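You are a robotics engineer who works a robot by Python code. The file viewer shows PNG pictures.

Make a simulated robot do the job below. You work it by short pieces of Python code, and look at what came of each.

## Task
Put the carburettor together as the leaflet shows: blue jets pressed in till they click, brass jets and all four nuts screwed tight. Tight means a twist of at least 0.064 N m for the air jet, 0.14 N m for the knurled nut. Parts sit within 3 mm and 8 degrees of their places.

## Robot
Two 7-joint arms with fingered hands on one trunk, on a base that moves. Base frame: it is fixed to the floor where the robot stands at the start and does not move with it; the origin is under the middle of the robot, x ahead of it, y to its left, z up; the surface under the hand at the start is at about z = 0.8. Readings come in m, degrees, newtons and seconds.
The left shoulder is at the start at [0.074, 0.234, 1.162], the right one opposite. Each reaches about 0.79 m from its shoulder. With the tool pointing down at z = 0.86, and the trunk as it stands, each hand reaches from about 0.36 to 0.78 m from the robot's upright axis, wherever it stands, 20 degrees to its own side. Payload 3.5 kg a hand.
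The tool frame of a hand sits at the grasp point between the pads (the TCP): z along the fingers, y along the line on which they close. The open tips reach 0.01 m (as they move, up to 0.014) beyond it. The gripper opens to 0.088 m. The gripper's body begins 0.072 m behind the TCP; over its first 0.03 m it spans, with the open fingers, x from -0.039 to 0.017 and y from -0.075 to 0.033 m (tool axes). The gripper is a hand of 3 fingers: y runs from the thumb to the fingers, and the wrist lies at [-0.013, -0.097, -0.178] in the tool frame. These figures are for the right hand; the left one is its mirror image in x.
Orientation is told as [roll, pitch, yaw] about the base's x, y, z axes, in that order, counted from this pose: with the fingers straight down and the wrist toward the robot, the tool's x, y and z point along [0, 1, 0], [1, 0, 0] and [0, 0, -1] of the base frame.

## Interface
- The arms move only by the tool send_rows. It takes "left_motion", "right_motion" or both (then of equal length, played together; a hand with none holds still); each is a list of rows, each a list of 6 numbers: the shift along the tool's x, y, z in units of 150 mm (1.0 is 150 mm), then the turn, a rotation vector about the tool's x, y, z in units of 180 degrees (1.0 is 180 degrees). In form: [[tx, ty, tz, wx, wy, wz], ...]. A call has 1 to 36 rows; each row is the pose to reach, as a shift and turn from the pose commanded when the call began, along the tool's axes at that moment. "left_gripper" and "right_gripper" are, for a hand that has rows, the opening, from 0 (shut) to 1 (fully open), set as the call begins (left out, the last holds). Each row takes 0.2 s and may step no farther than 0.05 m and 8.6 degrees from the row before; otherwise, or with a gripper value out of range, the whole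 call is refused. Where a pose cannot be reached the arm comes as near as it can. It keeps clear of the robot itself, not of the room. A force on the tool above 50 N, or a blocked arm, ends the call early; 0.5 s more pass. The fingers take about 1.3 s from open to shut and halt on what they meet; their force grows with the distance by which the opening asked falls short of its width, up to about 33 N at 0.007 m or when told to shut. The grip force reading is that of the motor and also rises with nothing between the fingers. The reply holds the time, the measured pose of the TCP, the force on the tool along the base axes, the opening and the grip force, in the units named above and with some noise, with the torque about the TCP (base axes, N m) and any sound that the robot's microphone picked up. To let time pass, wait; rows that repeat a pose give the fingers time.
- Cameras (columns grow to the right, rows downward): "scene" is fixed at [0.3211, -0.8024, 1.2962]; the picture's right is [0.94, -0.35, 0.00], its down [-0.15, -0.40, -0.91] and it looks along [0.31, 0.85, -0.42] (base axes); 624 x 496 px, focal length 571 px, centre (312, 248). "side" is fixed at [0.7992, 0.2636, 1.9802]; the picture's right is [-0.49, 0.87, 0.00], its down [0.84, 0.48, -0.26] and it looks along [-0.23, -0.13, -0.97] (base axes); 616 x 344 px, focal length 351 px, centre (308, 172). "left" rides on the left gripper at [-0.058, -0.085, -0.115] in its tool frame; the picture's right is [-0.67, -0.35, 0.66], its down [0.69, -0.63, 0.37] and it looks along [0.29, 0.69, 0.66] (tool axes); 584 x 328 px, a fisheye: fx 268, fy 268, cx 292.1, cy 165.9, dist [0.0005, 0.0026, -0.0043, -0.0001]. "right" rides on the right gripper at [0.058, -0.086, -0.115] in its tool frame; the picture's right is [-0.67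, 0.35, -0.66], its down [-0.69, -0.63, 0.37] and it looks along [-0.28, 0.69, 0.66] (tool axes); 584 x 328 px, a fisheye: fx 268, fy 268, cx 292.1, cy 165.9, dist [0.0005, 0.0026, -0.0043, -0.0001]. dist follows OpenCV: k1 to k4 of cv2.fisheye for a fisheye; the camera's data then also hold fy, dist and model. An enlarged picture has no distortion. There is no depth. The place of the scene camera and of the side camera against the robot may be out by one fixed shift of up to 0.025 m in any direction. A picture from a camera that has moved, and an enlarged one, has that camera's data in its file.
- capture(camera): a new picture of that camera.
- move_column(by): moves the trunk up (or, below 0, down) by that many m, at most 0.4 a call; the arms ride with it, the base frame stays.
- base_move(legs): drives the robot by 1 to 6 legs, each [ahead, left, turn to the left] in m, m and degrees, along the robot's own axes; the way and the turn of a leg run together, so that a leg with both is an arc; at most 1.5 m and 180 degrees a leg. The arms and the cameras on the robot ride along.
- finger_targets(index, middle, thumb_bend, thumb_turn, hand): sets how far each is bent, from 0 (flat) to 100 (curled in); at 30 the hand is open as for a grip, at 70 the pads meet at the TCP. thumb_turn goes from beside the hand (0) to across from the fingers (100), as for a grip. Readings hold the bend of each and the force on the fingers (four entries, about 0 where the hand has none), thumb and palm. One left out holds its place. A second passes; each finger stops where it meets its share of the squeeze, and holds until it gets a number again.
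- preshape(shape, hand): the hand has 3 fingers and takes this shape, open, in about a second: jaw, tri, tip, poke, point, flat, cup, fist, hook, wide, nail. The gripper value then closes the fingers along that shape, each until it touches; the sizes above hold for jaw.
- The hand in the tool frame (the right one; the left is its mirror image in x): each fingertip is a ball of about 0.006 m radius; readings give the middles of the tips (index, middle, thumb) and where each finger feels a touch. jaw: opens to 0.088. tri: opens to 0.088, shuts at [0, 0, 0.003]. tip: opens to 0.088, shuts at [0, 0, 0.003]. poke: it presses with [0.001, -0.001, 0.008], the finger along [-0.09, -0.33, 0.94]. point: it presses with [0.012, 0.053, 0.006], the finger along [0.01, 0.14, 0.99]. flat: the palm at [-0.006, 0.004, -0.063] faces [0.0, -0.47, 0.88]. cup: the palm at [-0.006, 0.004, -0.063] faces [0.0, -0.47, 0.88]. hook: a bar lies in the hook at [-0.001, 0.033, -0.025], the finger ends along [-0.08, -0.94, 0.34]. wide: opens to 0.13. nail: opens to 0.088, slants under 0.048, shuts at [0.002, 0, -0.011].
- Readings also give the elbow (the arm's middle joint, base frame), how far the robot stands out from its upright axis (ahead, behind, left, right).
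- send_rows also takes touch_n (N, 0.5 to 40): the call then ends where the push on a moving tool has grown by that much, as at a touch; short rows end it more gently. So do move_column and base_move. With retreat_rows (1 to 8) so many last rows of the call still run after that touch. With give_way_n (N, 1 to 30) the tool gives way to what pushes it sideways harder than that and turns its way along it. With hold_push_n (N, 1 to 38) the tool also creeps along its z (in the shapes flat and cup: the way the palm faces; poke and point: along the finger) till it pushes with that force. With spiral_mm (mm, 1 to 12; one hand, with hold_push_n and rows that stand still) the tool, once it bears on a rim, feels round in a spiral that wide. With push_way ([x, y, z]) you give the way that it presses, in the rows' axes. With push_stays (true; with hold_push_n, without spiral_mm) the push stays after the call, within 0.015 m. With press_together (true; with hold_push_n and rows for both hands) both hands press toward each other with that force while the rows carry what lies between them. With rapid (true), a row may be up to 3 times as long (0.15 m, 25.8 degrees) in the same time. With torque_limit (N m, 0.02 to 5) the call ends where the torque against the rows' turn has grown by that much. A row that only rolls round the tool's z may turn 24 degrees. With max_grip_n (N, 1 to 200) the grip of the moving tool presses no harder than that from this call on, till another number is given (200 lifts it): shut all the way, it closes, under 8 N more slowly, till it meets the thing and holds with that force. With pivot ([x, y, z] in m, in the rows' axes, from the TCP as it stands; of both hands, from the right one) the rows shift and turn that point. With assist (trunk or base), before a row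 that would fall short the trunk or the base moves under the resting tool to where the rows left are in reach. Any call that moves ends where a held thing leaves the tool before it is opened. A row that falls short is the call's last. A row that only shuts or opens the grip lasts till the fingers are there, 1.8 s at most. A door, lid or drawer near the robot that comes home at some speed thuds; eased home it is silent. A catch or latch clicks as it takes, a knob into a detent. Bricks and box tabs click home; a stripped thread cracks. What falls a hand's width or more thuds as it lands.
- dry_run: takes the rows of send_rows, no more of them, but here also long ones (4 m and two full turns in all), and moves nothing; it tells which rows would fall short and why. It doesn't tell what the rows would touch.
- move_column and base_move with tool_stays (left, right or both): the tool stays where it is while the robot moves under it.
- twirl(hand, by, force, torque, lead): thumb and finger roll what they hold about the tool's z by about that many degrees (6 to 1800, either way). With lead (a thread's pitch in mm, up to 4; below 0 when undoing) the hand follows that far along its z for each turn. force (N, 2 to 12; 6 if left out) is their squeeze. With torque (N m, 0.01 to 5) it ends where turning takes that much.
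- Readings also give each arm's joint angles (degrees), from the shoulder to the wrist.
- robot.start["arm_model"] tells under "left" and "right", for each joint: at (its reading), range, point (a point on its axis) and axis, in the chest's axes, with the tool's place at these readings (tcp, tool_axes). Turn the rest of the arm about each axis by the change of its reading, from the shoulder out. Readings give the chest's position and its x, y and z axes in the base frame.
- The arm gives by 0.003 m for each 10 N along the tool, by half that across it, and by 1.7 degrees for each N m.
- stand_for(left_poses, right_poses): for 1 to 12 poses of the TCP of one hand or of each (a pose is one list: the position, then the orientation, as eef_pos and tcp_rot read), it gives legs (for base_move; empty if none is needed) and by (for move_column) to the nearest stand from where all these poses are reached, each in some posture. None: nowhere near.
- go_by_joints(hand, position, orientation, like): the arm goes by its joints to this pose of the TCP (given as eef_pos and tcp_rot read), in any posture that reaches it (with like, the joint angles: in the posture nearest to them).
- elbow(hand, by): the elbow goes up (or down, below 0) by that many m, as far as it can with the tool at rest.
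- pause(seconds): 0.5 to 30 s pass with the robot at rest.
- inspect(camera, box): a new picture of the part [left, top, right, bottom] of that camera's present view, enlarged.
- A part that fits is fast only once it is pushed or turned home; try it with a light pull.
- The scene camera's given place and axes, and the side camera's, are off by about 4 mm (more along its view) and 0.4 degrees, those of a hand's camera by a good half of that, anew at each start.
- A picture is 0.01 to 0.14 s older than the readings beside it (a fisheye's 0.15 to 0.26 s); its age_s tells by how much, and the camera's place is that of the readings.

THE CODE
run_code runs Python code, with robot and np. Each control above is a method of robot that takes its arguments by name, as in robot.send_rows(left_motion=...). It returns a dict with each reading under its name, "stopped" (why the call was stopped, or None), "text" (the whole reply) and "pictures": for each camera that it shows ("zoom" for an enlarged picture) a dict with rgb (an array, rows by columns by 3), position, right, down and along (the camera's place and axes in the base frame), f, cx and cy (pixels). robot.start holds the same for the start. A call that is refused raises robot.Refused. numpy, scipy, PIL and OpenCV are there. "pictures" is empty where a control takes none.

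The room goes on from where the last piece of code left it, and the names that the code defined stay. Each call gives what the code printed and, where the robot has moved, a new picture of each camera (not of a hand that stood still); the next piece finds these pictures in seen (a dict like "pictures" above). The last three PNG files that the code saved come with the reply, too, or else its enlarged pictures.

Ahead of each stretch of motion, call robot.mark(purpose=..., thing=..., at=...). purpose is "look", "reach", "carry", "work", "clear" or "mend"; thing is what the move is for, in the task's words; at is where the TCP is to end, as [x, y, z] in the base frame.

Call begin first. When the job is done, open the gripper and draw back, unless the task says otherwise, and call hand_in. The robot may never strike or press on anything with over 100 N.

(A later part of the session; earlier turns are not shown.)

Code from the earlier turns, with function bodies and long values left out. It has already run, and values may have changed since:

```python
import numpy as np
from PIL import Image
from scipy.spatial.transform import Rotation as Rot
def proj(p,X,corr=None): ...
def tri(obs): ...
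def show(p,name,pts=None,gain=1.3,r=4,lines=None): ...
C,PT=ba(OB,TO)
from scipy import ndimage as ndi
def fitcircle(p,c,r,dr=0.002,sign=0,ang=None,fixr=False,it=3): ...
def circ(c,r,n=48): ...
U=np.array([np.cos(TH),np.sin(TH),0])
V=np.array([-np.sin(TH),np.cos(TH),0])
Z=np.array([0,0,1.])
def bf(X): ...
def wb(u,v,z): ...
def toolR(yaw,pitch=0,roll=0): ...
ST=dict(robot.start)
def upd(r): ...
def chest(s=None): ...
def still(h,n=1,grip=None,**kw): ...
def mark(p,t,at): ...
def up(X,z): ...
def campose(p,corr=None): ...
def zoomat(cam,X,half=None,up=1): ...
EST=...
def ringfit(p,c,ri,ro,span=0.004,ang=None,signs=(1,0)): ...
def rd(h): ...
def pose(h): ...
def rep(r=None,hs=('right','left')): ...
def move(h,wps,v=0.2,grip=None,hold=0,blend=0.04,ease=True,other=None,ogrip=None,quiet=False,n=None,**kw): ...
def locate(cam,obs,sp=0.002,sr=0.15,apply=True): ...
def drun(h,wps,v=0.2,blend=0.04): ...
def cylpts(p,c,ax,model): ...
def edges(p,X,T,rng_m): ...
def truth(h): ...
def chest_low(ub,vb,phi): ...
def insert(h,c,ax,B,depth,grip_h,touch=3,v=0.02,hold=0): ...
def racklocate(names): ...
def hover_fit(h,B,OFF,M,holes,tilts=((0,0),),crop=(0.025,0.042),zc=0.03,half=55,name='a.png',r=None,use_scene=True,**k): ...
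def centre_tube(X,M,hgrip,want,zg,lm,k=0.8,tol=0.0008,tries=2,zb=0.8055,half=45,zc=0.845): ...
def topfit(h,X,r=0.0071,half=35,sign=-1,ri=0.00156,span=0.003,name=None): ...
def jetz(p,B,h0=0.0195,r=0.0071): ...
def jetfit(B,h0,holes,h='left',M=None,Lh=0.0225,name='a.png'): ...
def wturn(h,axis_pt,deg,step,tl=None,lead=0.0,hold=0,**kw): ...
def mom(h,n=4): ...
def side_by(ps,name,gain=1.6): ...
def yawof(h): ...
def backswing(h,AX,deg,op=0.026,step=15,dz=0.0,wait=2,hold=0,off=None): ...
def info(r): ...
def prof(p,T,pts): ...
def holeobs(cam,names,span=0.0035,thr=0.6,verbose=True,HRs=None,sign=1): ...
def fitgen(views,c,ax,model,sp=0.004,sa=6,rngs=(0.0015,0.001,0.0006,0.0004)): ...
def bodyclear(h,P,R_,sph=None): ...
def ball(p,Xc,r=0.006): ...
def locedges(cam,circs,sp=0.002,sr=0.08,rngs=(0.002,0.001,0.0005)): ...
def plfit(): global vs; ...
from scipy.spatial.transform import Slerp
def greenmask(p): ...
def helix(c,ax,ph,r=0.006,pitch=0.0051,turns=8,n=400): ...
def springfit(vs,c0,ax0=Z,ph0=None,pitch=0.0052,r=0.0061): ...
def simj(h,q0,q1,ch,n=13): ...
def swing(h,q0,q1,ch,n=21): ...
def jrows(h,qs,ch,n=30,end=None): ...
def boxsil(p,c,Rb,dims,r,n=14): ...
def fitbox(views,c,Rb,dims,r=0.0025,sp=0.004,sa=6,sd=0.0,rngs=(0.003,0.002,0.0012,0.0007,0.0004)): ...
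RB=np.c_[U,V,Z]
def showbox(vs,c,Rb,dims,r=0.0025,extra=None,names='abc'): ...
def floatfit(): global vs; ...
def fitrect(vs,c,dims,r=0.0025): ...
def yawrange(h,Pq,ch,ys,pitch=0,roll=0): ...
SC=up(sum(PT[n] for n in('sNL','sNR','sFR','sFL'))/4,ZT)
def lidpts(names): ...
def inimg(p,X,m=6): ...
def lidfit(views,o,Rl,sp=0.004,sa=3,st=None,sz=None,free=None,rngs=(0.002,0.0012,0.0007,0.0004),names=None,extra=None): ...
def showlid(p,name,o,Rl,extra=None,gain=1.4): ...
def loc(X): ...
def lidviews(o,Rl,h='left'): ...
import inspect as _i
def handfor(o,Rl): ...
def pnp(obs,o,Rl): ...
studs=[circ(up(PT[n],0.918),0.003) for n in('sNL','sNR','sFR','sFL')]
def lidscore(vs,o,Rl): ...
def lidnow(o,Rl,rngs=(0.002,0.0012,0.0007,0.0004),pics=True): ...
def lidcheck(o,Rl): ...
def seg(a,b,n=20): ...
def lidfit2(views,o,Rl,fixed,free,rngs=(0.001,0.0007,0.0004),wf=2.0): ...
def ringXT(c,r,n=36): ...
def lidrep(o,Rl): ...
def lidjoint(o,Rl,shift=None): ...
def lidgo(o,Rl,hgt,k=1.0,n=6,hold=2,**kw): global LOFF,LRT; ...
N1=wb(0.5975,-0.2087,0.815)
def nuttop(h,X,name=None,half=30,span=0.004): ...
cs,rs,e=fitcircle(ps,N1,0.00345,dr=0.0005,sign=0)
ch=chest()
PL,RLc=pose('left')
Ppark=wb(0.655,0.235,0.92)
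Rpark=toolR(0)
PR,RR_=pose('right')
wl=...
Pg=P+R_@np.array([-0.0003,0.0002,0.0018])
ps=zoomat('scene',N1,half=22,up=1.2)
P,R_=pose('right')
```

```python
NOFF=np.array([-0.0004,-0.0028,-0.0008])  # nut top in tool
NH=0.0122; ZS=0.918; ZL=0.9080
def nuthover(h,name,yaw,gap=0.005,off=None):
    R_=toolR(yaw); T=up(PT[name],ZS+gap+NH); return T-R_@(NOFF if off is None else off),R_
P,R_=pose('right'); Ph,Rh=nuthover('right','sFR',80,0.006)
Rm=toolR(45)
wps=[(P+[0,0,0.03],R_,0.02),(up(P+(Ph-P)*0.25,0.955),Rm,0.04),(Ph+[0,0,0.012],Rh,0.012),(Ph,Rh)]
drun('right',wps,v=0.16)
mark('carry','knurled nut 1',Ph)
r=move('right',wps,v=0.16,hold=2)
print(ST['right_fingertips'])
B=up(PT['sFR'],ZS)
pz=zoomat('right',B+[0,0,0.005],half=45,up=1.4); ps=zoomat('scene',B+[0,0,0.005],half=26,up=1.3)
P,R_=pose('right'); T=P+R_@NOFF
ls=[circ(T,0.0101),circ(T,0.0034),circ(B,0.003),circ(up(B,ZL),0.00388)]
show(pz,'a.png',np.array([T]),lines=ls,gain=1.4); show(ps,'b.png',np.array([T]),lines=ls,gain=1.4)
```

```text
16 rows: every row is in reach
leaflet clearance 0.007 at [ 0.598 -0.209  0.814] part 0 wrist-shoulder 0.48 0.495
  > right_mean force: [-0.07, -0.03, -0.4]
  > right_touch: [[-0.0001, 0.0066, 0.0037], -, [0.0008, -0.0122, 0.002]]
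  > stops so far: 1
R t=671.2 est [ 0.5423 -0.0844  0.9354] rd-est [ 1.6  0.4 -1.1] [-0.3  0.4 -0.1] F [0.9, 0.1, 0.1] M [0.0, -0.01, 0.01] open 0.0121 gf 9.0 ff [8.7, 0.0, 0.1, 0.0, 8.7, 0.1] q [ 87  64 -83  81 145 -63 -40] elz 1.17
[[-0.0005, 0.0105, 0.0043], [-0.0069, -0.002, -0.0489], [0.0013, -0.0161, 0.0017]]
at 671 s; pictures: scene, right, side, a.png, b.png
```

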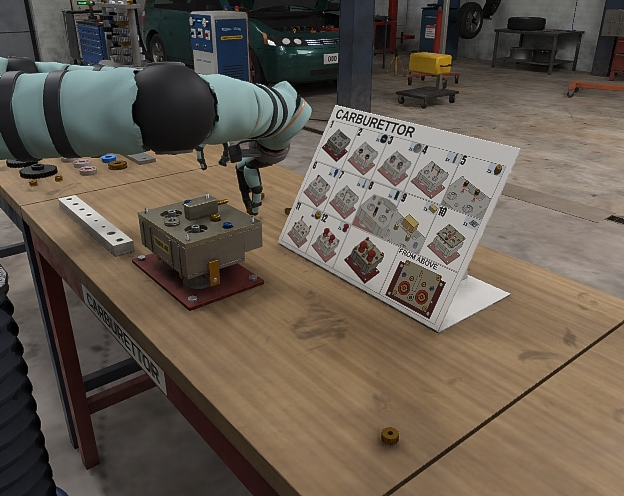

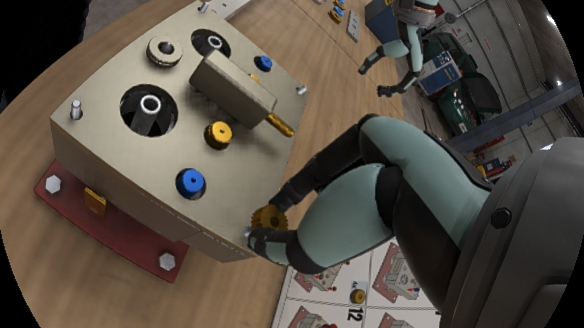

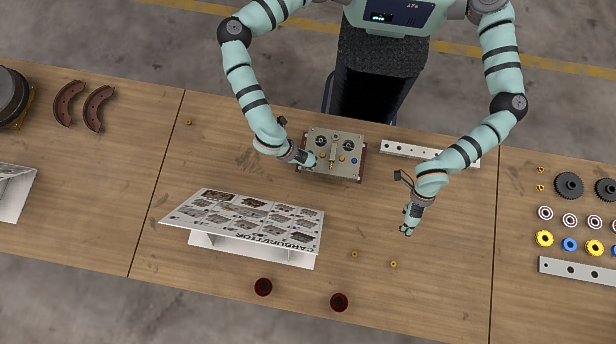

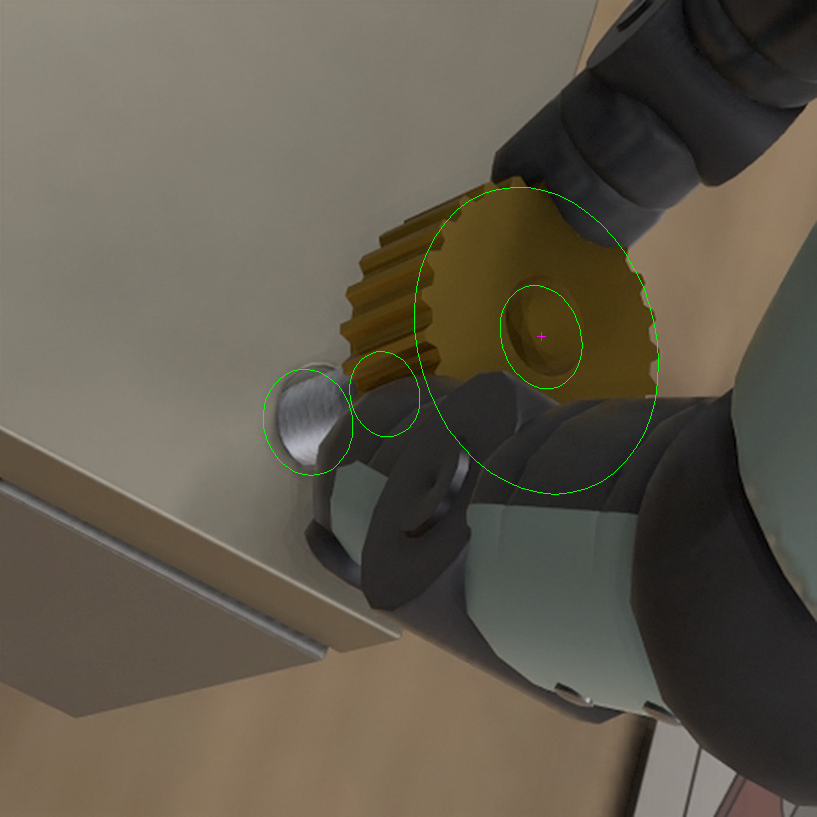

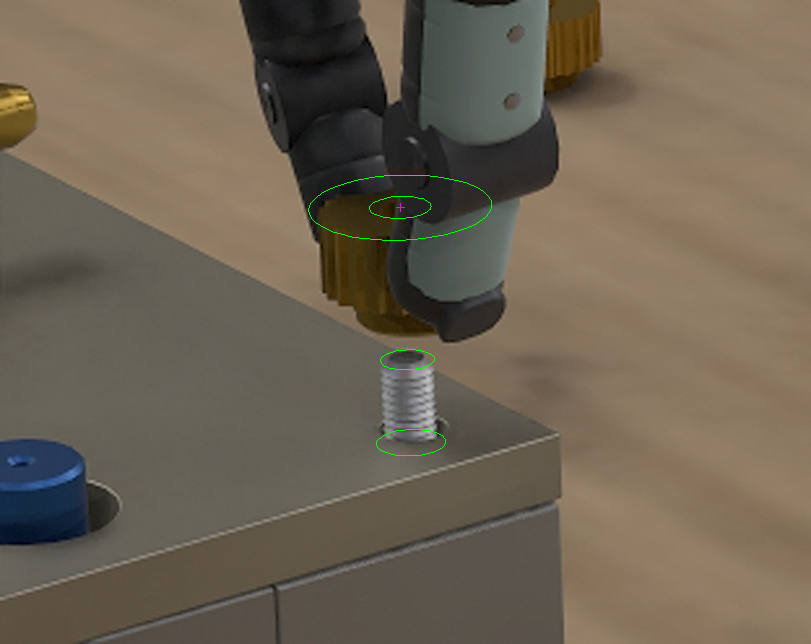

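```python
N2=wb(0.432,-0.5315,0.815); p2=zoomat('scene',N2-[0,0,0.006],half=20,up=1.3)
c2,r2,e=fitcircle(p2,N2,0.0034,dr=0.001,sign=0); print(bf(c2),r2,e)
ls=[circ(c2,0.0101),circ(c2,0.0034),circ(c2-[0,0,0.0088],0.0101),circ(up(c2,0.8035),0.0062),circ(up(c2,0.8025),0.0062)]
show(p2,'c.png',np.array([c2]),lines=ls,gain=1.8)
o=holeobs('right',['jR','bR','bL'],span=0.005,verbose=True); x=locate('right',o,sr=0.08)
P=truth('right'); R_=pose('right')[1]
pz=zoomat('right',B+[0,0,0.005],half=45,up=1.4)
T0=P+R_@NOFF
T1,r1,e=fitcircle(pz,T0,0.0034,dr=0.0012,sign=0); print(bf(T1-B)*1000,r1,e,(T1-P)@R_*1000)
ls=[circ(T1,0.0101),circ(T1,0.0034),circ(T1-[0,0,0.0088],0.0101),circ(T1-[0,0,0.0122],0.0062),circ(B,0.003),circ(up(B,0.909),0.00388)]
show(pz,'a.png',np.array([T1]),lines=ls,gain=1.6); show(ps,'b.png',np.array([T1]),lines=ls,gain=1.6)
```

```text
[ 0.432  -0.5317  0.815 ] 0.0033830143999174227 1.4848440517085297e-05
    jR score 1.98 d [-0.5  -0.43] res 0.02
    bR score 1.91 d [-0.47 -0.4 ] res 0.02
    bL score 1.83 d [-0.43  0.51] res 0.03
  locate right dpos(bench) [ 0.59  0.84 -0.64] drot [ 0.05 -0.01 -0.  ] res mm 0.11
[ 0.6637  1.7    17.5558] 0.0033017473423310917 4.863383012846702e-05 [-0.328  -1.9412 -0.8   ]
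at 671 s; pictures: c.png, a.png, b.png
```

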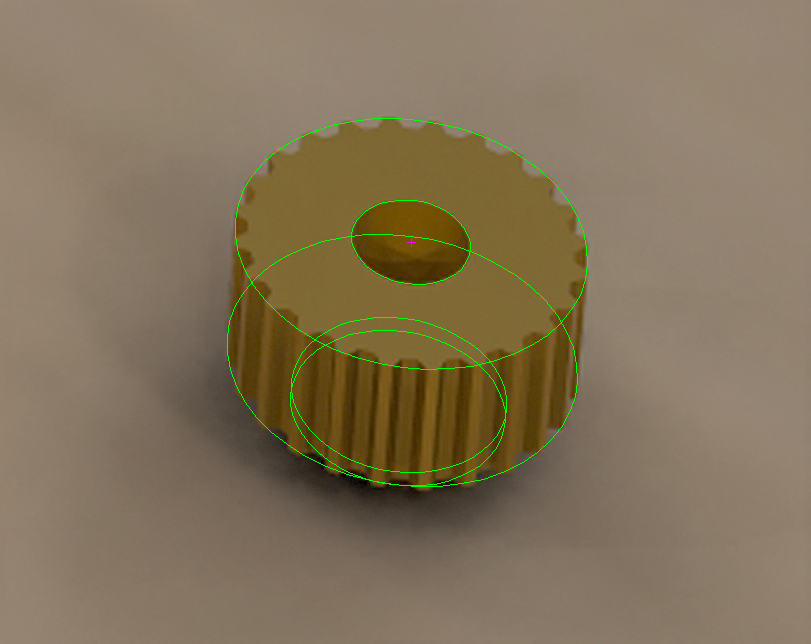

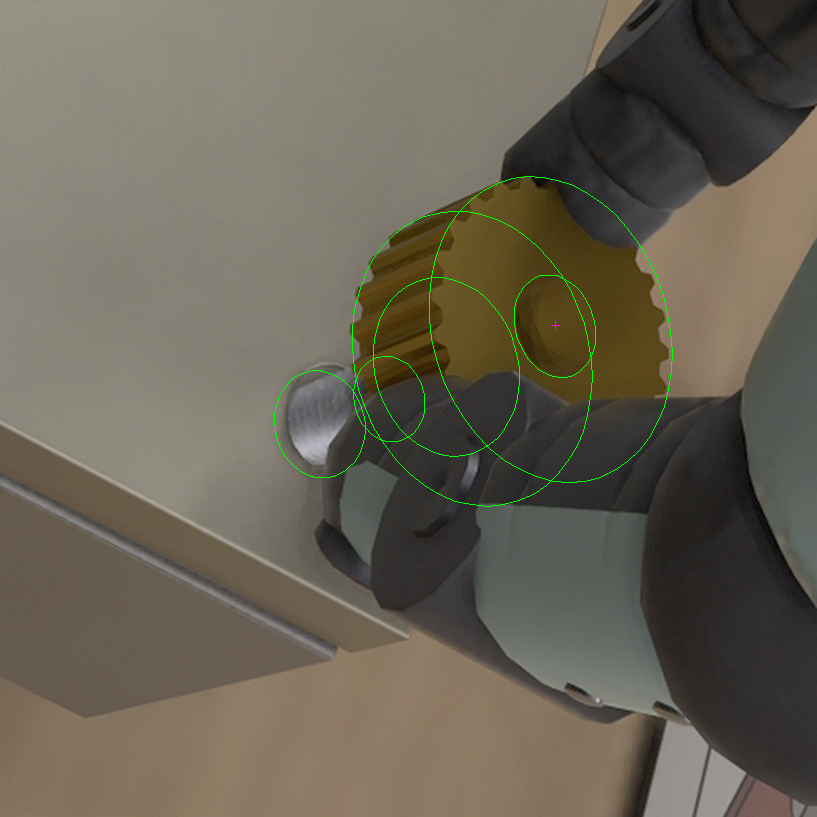

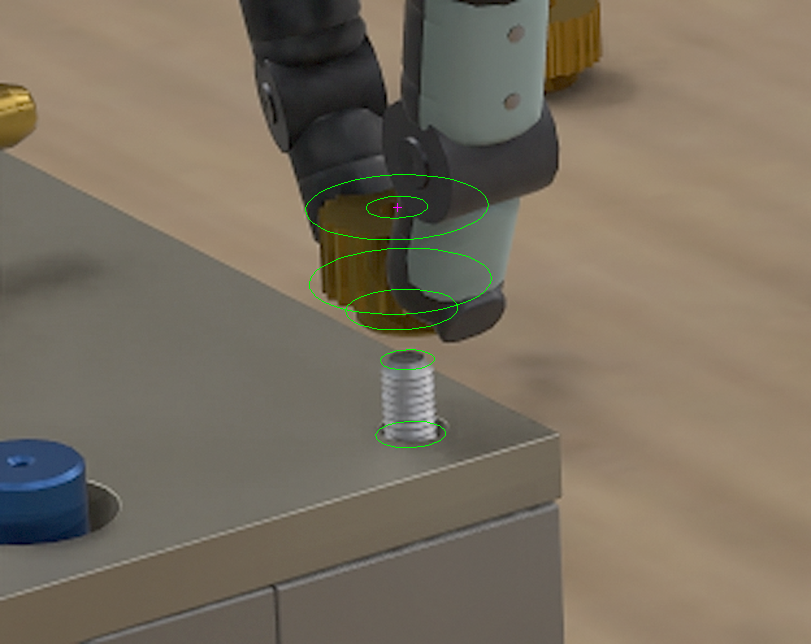

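```python
NH=0.0120
def nutfit(h,name,T0=None,jets=None,pics=True,scene=True):
    B=up(PT[name],ZS)
    jets=jets or (['jR','bR','bL'] if name[2]=='R' else ['jL','bL','bR'])
    o=holeobs(h,jets,span=0.005,verbose=False); print('  seen',list(o)); x=locate(h,o,sr=0.08)
    P=truth(h); R_=pose(h)[1]; T0=P+R_@NOFF if T0 is None else T0
    pz=zoomat(h,T0-[0,0,0.008],half=42,up=1.4); ps=zoomat('scene',T0-[0,0,0.01],half=24,up=1.3)
    c_,s=ringfit(pz,T0,0.0097,0.0034,span=0.003,signs=(0,0))
    T1,r1,e=fitcircle(pz,c_,0.0034,dr=0.0006,sign=0)
    C=campose(pz)[1]; d=(T1-C)/(C[2]-T1[2])   # along the ray, per metre of drop
    MS=[('s',0.0101,-0.009,-0.001),('s',0.006,-0.0118,-0.0100),('c',0.006,-NH,1,80),('c',0.0098,0,-1,85),('c',0.0034,0,0)]
    sc=[]
    for dz in np.arange(-0.003,0.0041,0.0002):
        X,T=cylpts(ps,T1+d*dz,Z,MS); E,n,w,s=edges(ps,X,T,0.0003); sc.append(((w*np.exp(-(((E-proj(ps,X))*n).sum(1)/s/0.00015)**2)).sum(),dz))
    sc=np.array(sc); k=ndi.gaussian_filter1d(sc[:,0],0.8).argmax(); dz=sc[k,1] if scene else 0; T=T1+d*dz
    print('  hole r',round(r1*1000,2),'dz',round(dz*1000,1),'score',sc[k,0].round(1),'median',np.median(sc[:,0]).round(1),'| top-stud',(bf(T-B)*1000).round(2),'bottom gap',round((T[2]-NH-ZS)*1000,1),'in tool',((T-P)@R_*1000).round(1))
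    if pics:
        ls=[circ(T,0.0101),circ(T,0.0034),circ(T-[0,0,0.009],0.0101),circ(T-[0,0,NH],0.006),circ(B,0.003)]
        show(pz,'a.png',np.array([T]),lines=ls,gain=1.6); show(ps,'b.png',np.array([T]),lines=ls,gain=1.7)
    return T
T=nutfit('right','sFR')
```

```text
seen ['jR', 'bR', 'bL']
  locate right dpos(bench) [ 0.59  0.83 -0.65] drot [ 0.05 -0.01 -0.  ] res mm 0.1
  hole r 3.3 dz 1.8 score 49.4 median 37.1 | top-stud [ 1.76  2.77 15.75] bottom gap 3.8 in tool [-1.2 -0.7  1. ]
at 671 s; pictures: a.png, b.png
```

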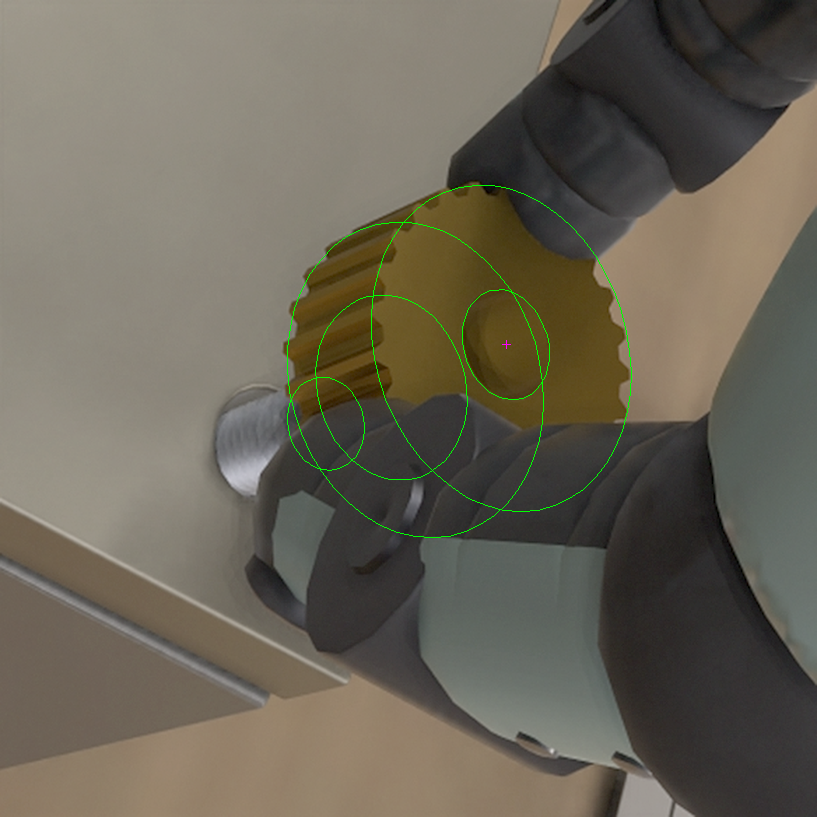

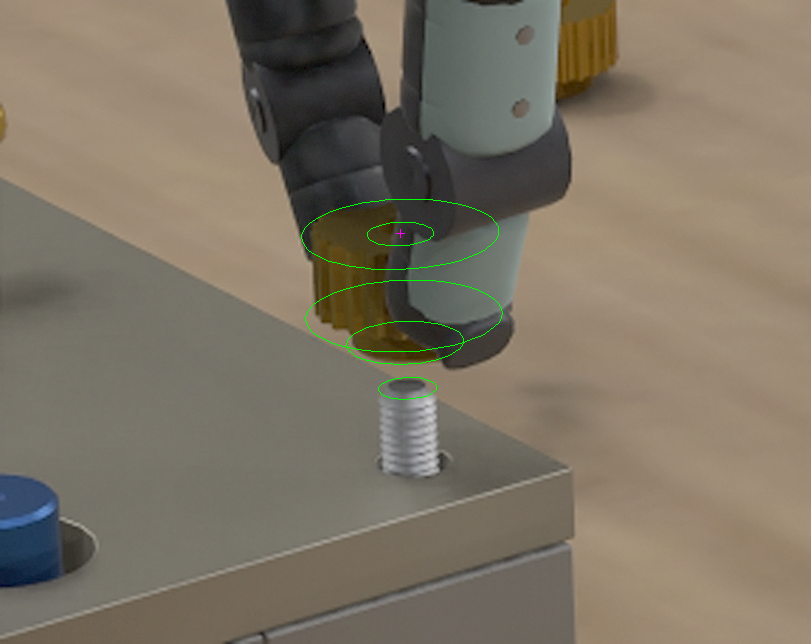

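```python
ps=zoomat('scene',T-[0,0,0.01],half=13,up=1.5)
Image.fromarray((255*(ps['rgb']/255.)**(1/2.0)).astype(np.uint8)).save('a.png')
N3=wb(0.775,0.117,0.815)
p3=zoomat('left',N3-[0,0,0.005],half=22,up=1.3); show(p3,'b.png',np.array([N3]),lines=[],gain=1.6)
p4=zoomat('scene',N3-[0,0,0.005],half=10,up=1.3); show(p4,'c.png',np.array([N3]),lines=[circ(N3,0.0101),circ(up(N3,0.8035),0.006)],gain=1.8)
print(proj(ps,np.array([B,B+U*0.001,B+V*0.001,B+Z*0.001,T])))
```

```text
[[471.1136 455.1967]
 [482.6049 451.9732]
 [463.4276 451.1931]
 [470.5388 442.3963]
 [460.9945 236.042 ]]
at 671 s; pictures: a.png, b.png, c.png
```

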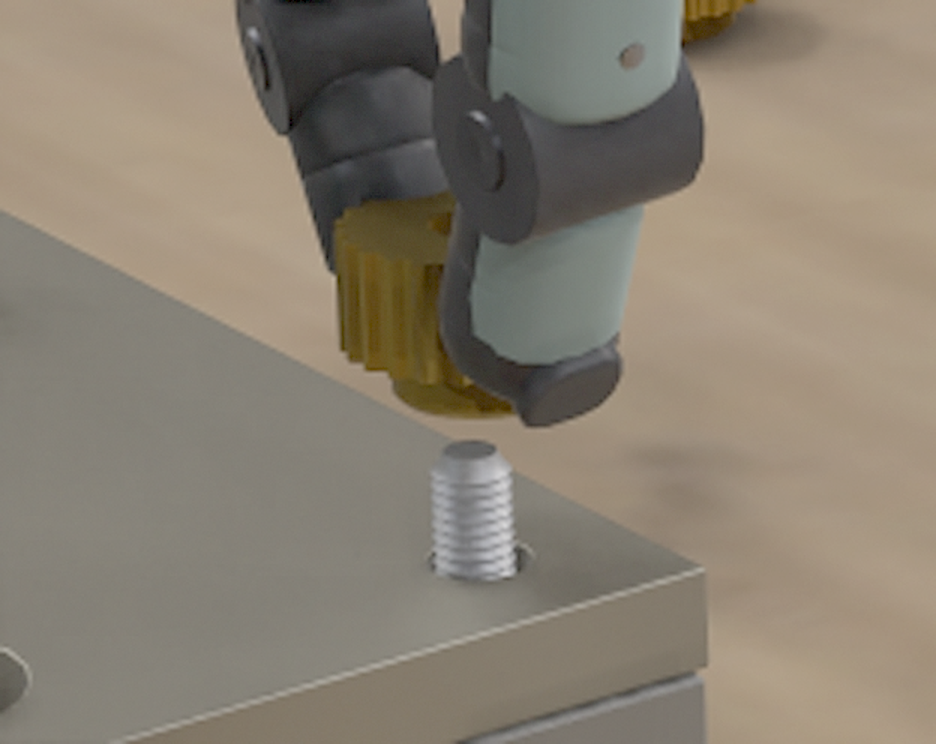

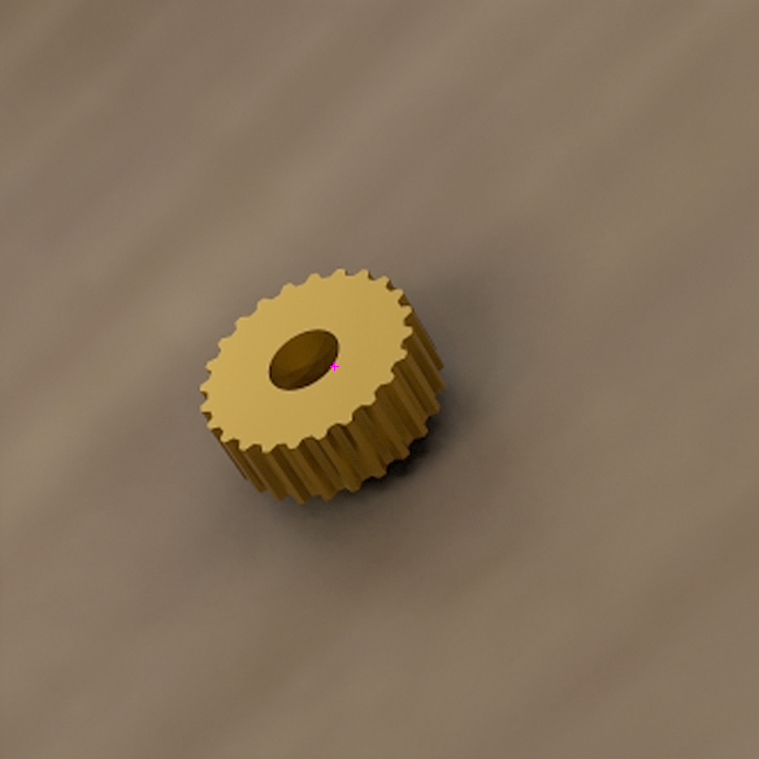

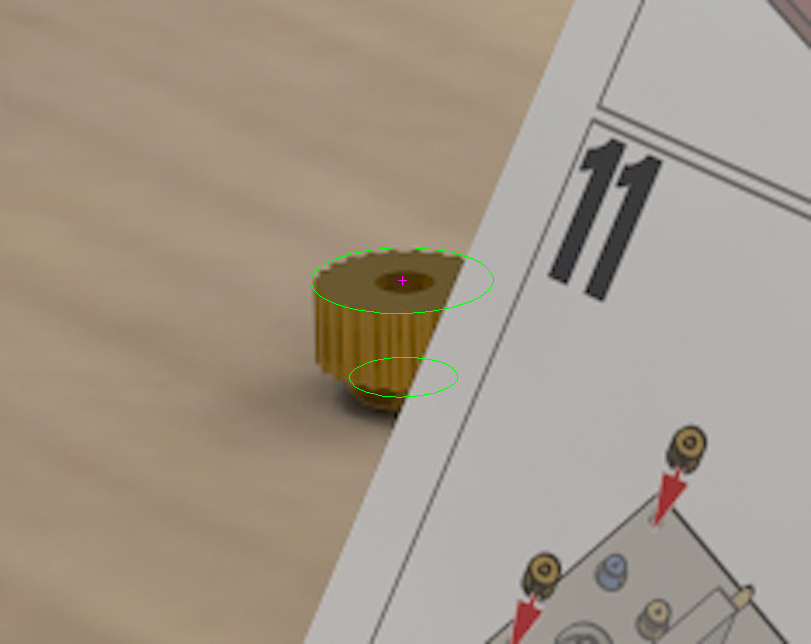

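```python
NH=0.013
pz=zoomat('right',B+[0,0,0.0],half=42,up=1.8)
ls=[circ(up(B,z),0.003) for z in (0.9095,0.9165)]+[seg(PT['cFR'],PT['cNR'],60),seg(PT['cFR'],PT['cFR']-[0,0,0.02])]
show(pz,'a.png',np.array([PT['cFR']]),lines=ls,gain=1.6)
pw=zoomat('right',SC+[0,0,0.01]-V*0.05,half=110,up=1.8)
ls=[circ(up(PT[n],ZS),0.002) for n in('sNL','sNR','sFR','sFL')]+[seg(PT['cFR'],PT['cNR'],60),circ(PT['jR'],0.0071),circ(PT['bR'],0.00626),circ(up(PT['boreR'],0.9146),0.0063)]
show(pw,'b.png',np.array([PT['cFR'],PT['cNR']]),lines=ls,gain=1.3)
```

```text
at 671 s; pictures: a.png, b.png
```

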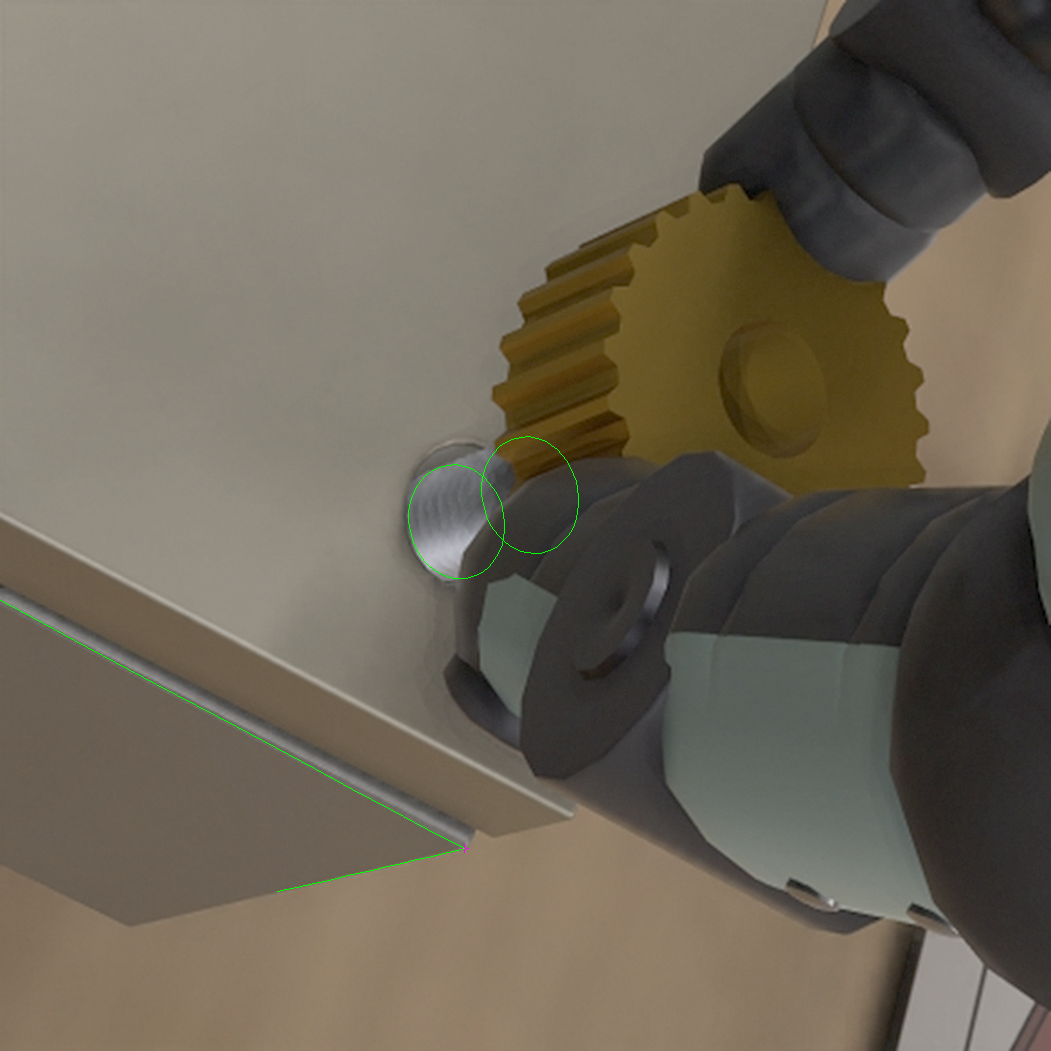

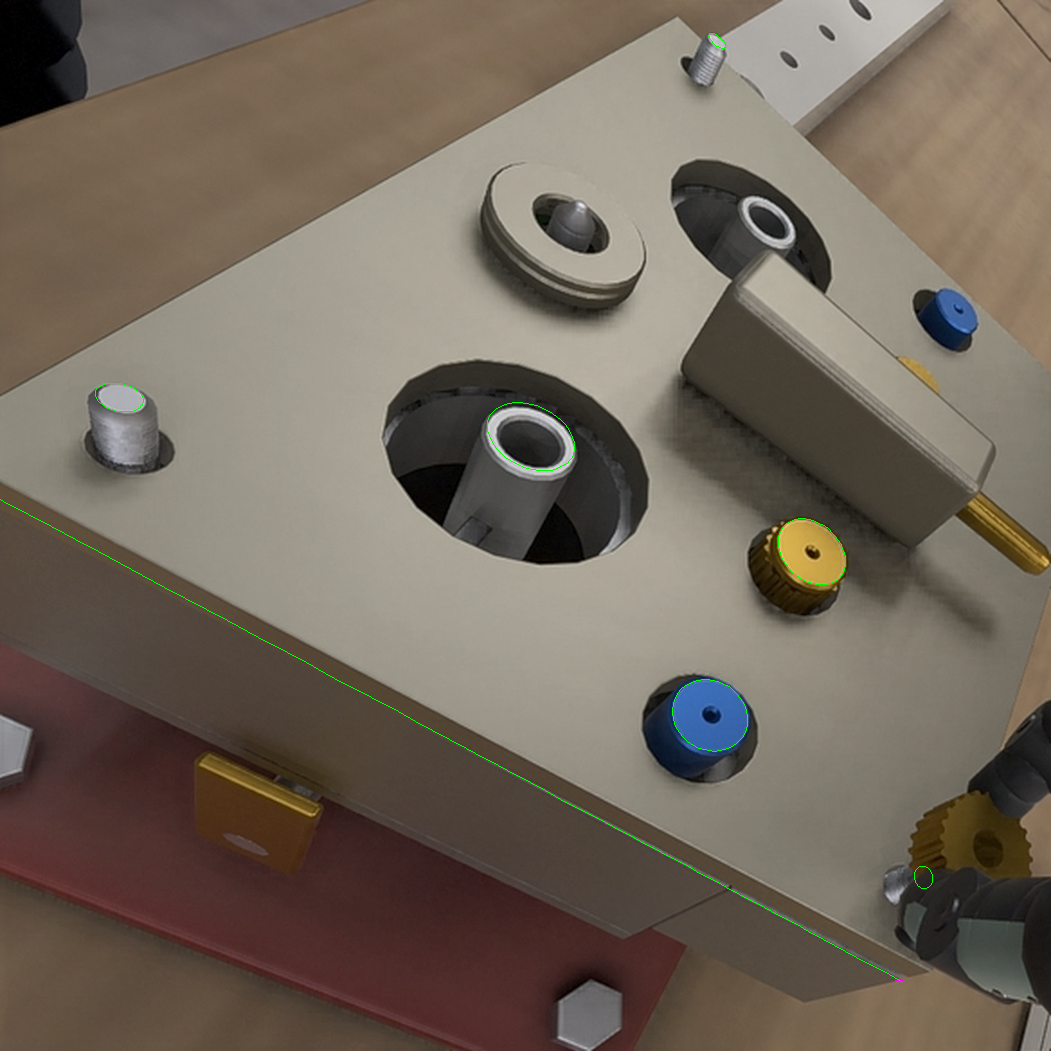

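```python
r=upd(robot.pause(seconds=0.5)); rep(r,('right',))
T=nutfit('right','sFR')
```

```text
> right_mean force: [0.27, 0.09, -0.02]
  > right_touch: [[-0.0008, 0.0066, 0.0038], -, [0.0017, -0.0121, 0.0023]]
  > stops so far: 1
R t=671.7 est [ 0.5423 -0.0844  0.9354] rd-est [ 1.6  0.5 -1.1] [-0.3  0.4 -0.1] F [0.0, 1.0, -0.5] M [0.0, 0.03, 0.01] open 0.0121 gf 8.9 ff [8.7, 0.0, 0.0, 0.0, 8.8, 0.1] q [ 87  64 -83  81 145 -63 -40] elz 1.17
  seen ['jR', 'bR', 'bL']
  locate right dpos(bench) [ 1.61  0.35 -1.18] drot [ 0.05 -0.01 -0.01] res mm 0.11
  hole r 3.3 dz -0.4 score 57.5 median 42.2 | top-stud [ 1.44  0.99 17.42] bottom gap 4.4 in tool [-0.1 -2.2 -1.2]
at 672 s; pictures: scene, side, a.png, b.png
```

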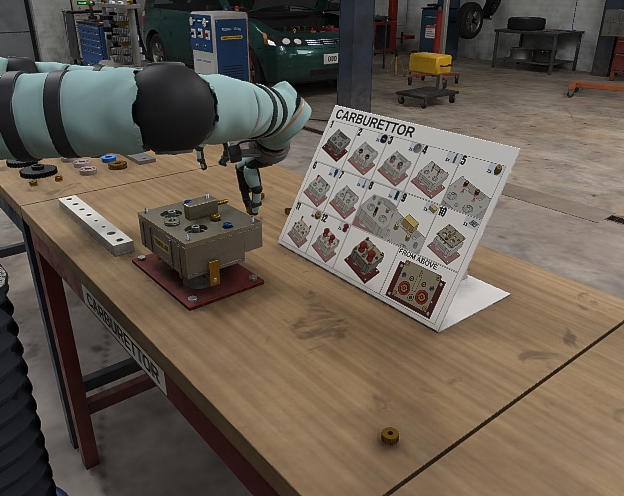

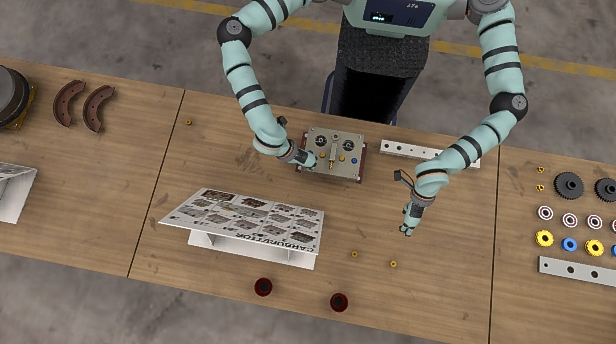

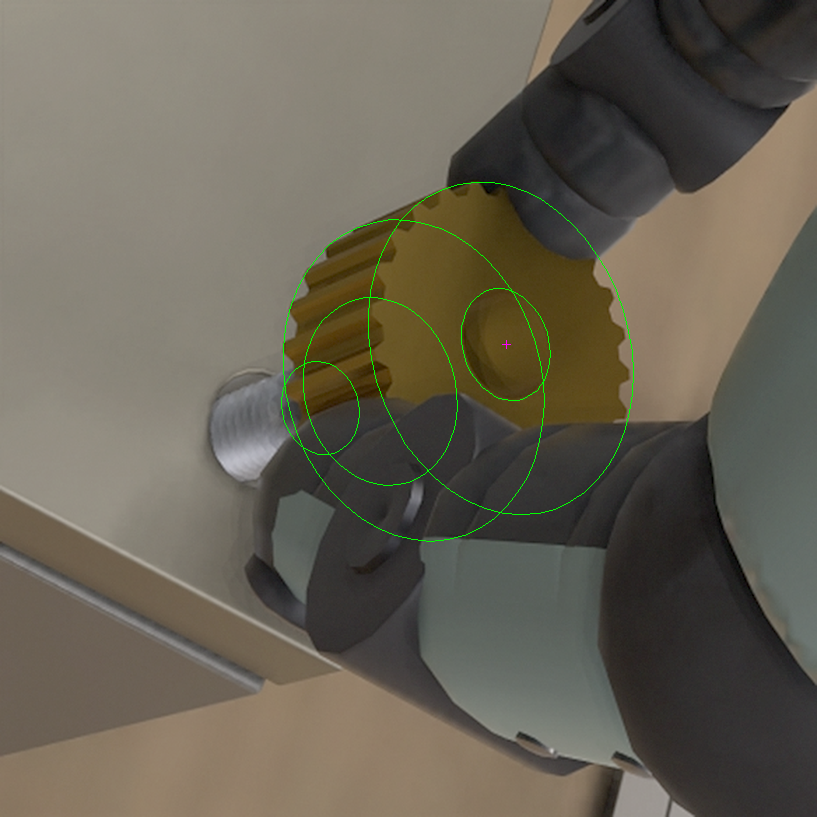

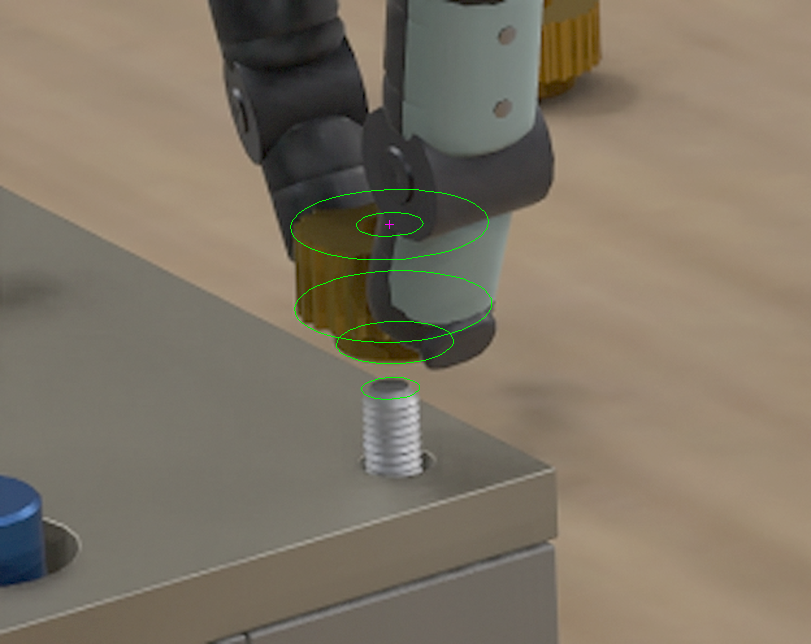

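```python
def nutset(h,name,T,bias=(0,0),depth=0.007,touch=2.5):
    B=up(PT[name],ZS); P=truth(h); R_=pose(h)[1]; EST[h]=(P,R_)
    d=(B-T)*[1,1,0]+wb(bias[0],bias[1],0)/1000; gap=T[2]-NH-ZS
    Pb=P+d+[0,0,-gap-depth]; mark('carry','knurled nut',Pb)
    r=move(h,[(P+d+[0,0,-max(0.0005,gap-0.002)],R_,0.0008),(Pb,R_)],n=10,hold=1,touch_n=touch,quiet=True)
    if r['stopped']: EST[h]=(up(P+d,ST[h+'_eef_pos'][2]),R_)
    else: rep(r,(h,))
    print('  went down',round((P[2]-ST[h+'_eef_pos'][2])*1000,1),'gap was',round(gap*1000,1))
    return r
r=nutset('right','sFR',T,bias=(0.25,0.0))
r=upd(robot.pause(seconds=0.5)); rep(r,('right',))
T=nutfit('right','sFR')
```

```text
STOPPED: stopped in row 9 (right hand): the force on the tool changed by as much as was asked; the commanded pose now lies on the row's line, as far along as the tool got
  > right_touch: [[-0.0002, 0.0049, 0.0039], -, [0.001, -0.0116, 0.002]]
  > stops so far: 1
  > stopped in row 9 (right hand): the force on the tool changed by as much as was asked; the commanded pose now lies on the row's line, as far along as the tool got
R t=674.0 est [ 0.5427 -0.0851  0.9262] rd-est [-0.3  1.5  0. ] [-0.3  0.4 -0.1] F [-1.8, -1.0, -0.3] M [0.04, 0.03, 0.01] open 0.0127 gf 8.8 ff [9.1, 0.0, 0.0, 0.0, 9.3, 0.1] q [ 86  64 -83  81 144 -62 -41] elz 1.17
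  went down 8.0 gap was 4.4
  > right_mean force: [-2.29, -0.72, -0.31]
  > right_touch: [[-0.0002, 0.0057, 0.0037], -, [0.0008, -0.0123, 0.0023]]
  > stops so far: 1
R t=674.5 est [ 0.5427 -0.0851  0.9262] rd-est [-0.2  1.4  0. ] [-0.3  0.4 -0.1] F [-1.8, -1.4, -0.2] M [0.02, -0.01, -0.04] open 0.0127 gf 9.0 ff [9.2, 0.0, 0.1, 0.1, 9.3, 0.1] q [ 86  64 -83  81 144 -62 -41] elz 1.17
  seen ['jR', 'bR', 'bL']
  locate right dpos(bench) [-0.23  0.19 -0.69] drot [ 0.04 -0.01  0.  ] res mm 0.1
  hole r 3.36 dz -0.4 score 64.8 median 41.6 | top-stud [-0.53 -0.44  8.71] bottom gap -4.3 in tool [ 0.3 -2.9 -1.2]
at 675 s; pictures: scene, right, side, a.png, b.png
```

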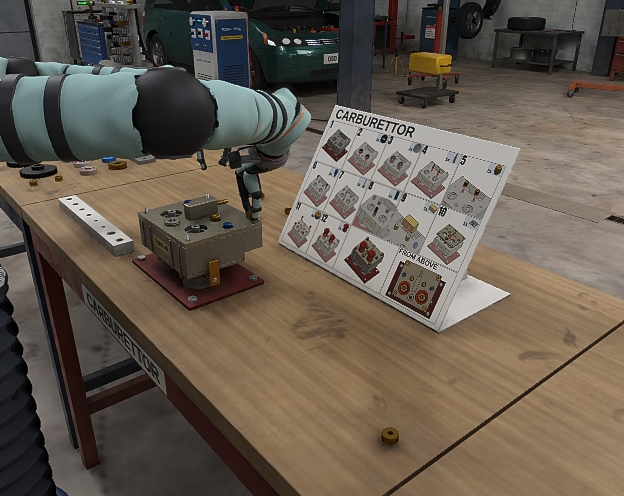

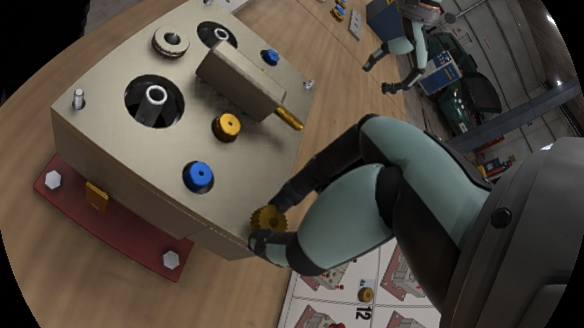

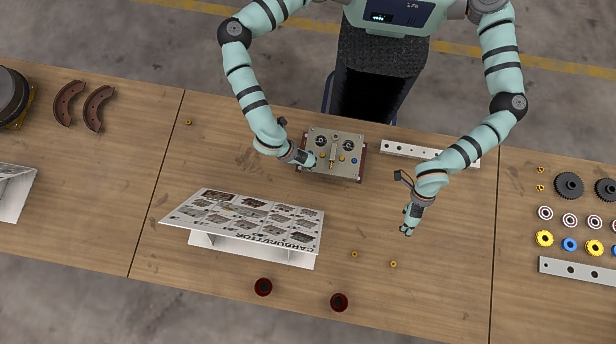

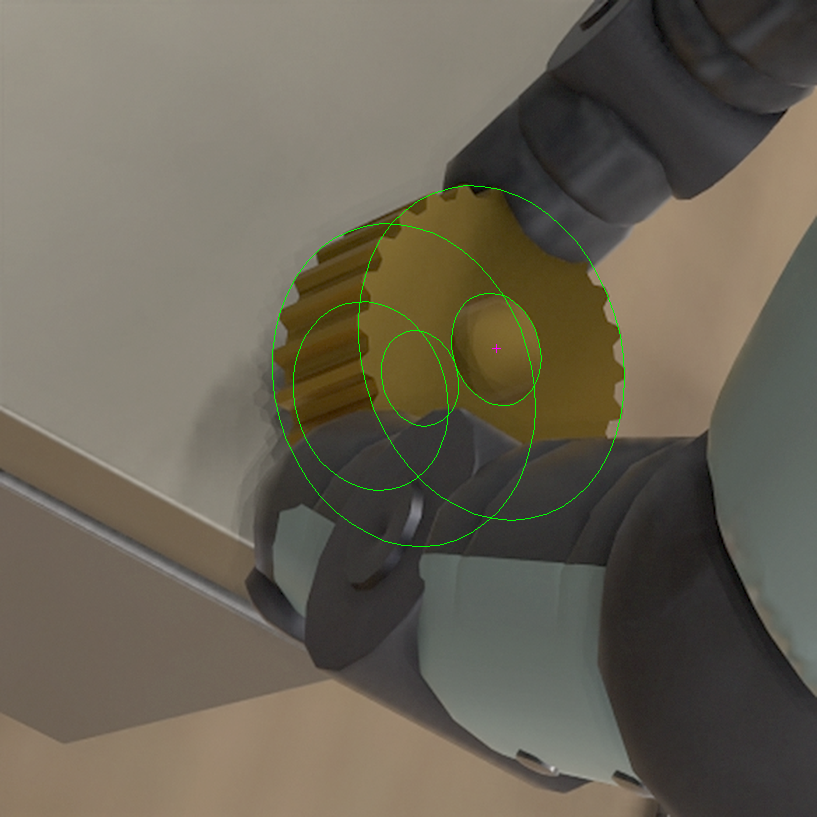

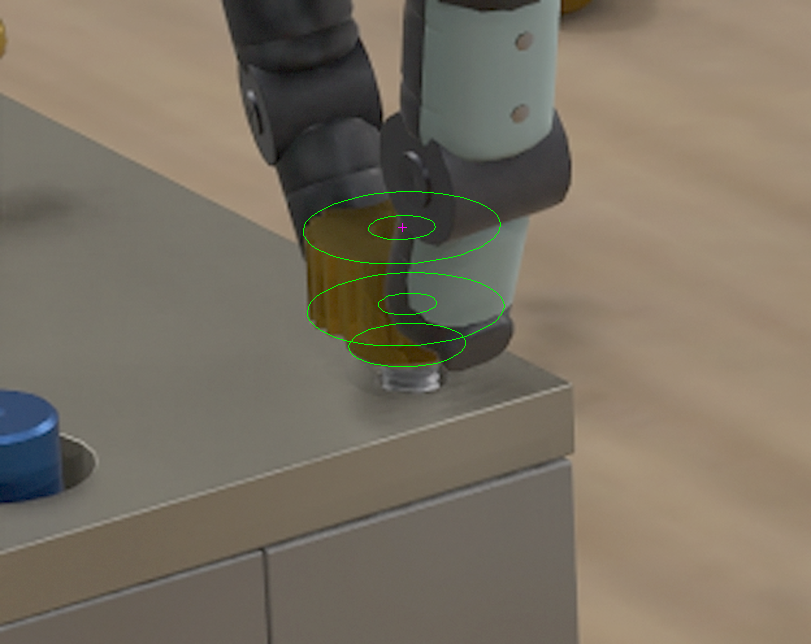

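```python
P,R_=pose('right'); d=wb(-0.0005,0,0); z0=ST['right_eef_pos'][2]
Pb=P+d+[0,0,-0.004]; mark('carry','knurled nut 1',Pb)
r=move('right',[(P+d+[0,0,-0.0003],R_,0.0002),(Pb,R_)],n=7,hold=2,touch_n=3)
print('down',(z0-ST['right_eef_pos'][2])*1000)
r=upd(robot.pause(seconds=0.5)); rep(r,('right',))
T=nutfit('right','sFR')
```

```text
STOPPED: stopped in row 5 (right hand): the force on the tool changed by as much as was asked; the commanded pose now lies on the row's line, as far along as the tool got
  > right_touch: [[0.0002, 0.0059, 0.0037], -, [-0.0004, -0.0129, 0.0017]]
  > stops so far: 1
  > stopped in row 5 (right hand): the force on the tool changed by as much as was asked; the commanded pose now lies on the row's line, as far along as the tool got
R t=676.1 est [ 0.5422 -0.0851  0.926 ] rd-est [0.  1.9 0. ] [-0.3  0.4 -0.1] F [-1.1, 0.1, 0.4] M [-0.02, 0.02, 0.01] open 0.0127 gf 8.9 ff [9.0, 0.0, 0.1, 0.0, 9.5, 0.0] q [ 86  64 -83  81 144 -62 -41] elz 1.17
down 0.19999999999997797
  > right_mean force: [-0.96, -0.96, 0.37]
  > right_touch: [[0.0, 0.0059, 0.0041], -, [-0.0004, -0.0133, 0.0023]]
  > stops so far: 1
R t=676.6 est [ 0.5422 -0.0851  0.926 ] rd-est [0.1 2.  0. ] [-0.3  0.4 -0.1] F [-1.3, -0.9, 0.6] M [0.0, 0.05, 0.02] open 0.0127 gf 8.5 ff [8.9, 0.1, 0.0, 0.0, 9.6, 0.0] q [ 86  64 -83  81 144 -62 -41] elz 1.17
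  seen ['jR', 'bR', 'bL']
  locate right dpos(bench) [ 0.04  0.72 -0.71] drot [ 0.05 -0.01  0.  ] res mm 0.1
  hole r 3.37 dz -0.6 score 64.9 median 42.0 | top-stud [-0.51 -0.44  8.69] bottom gap -4.3 in tool [-0.  -3.4 -1.4]
at 677 s; pictures: scene, side, a.png, b.png
```

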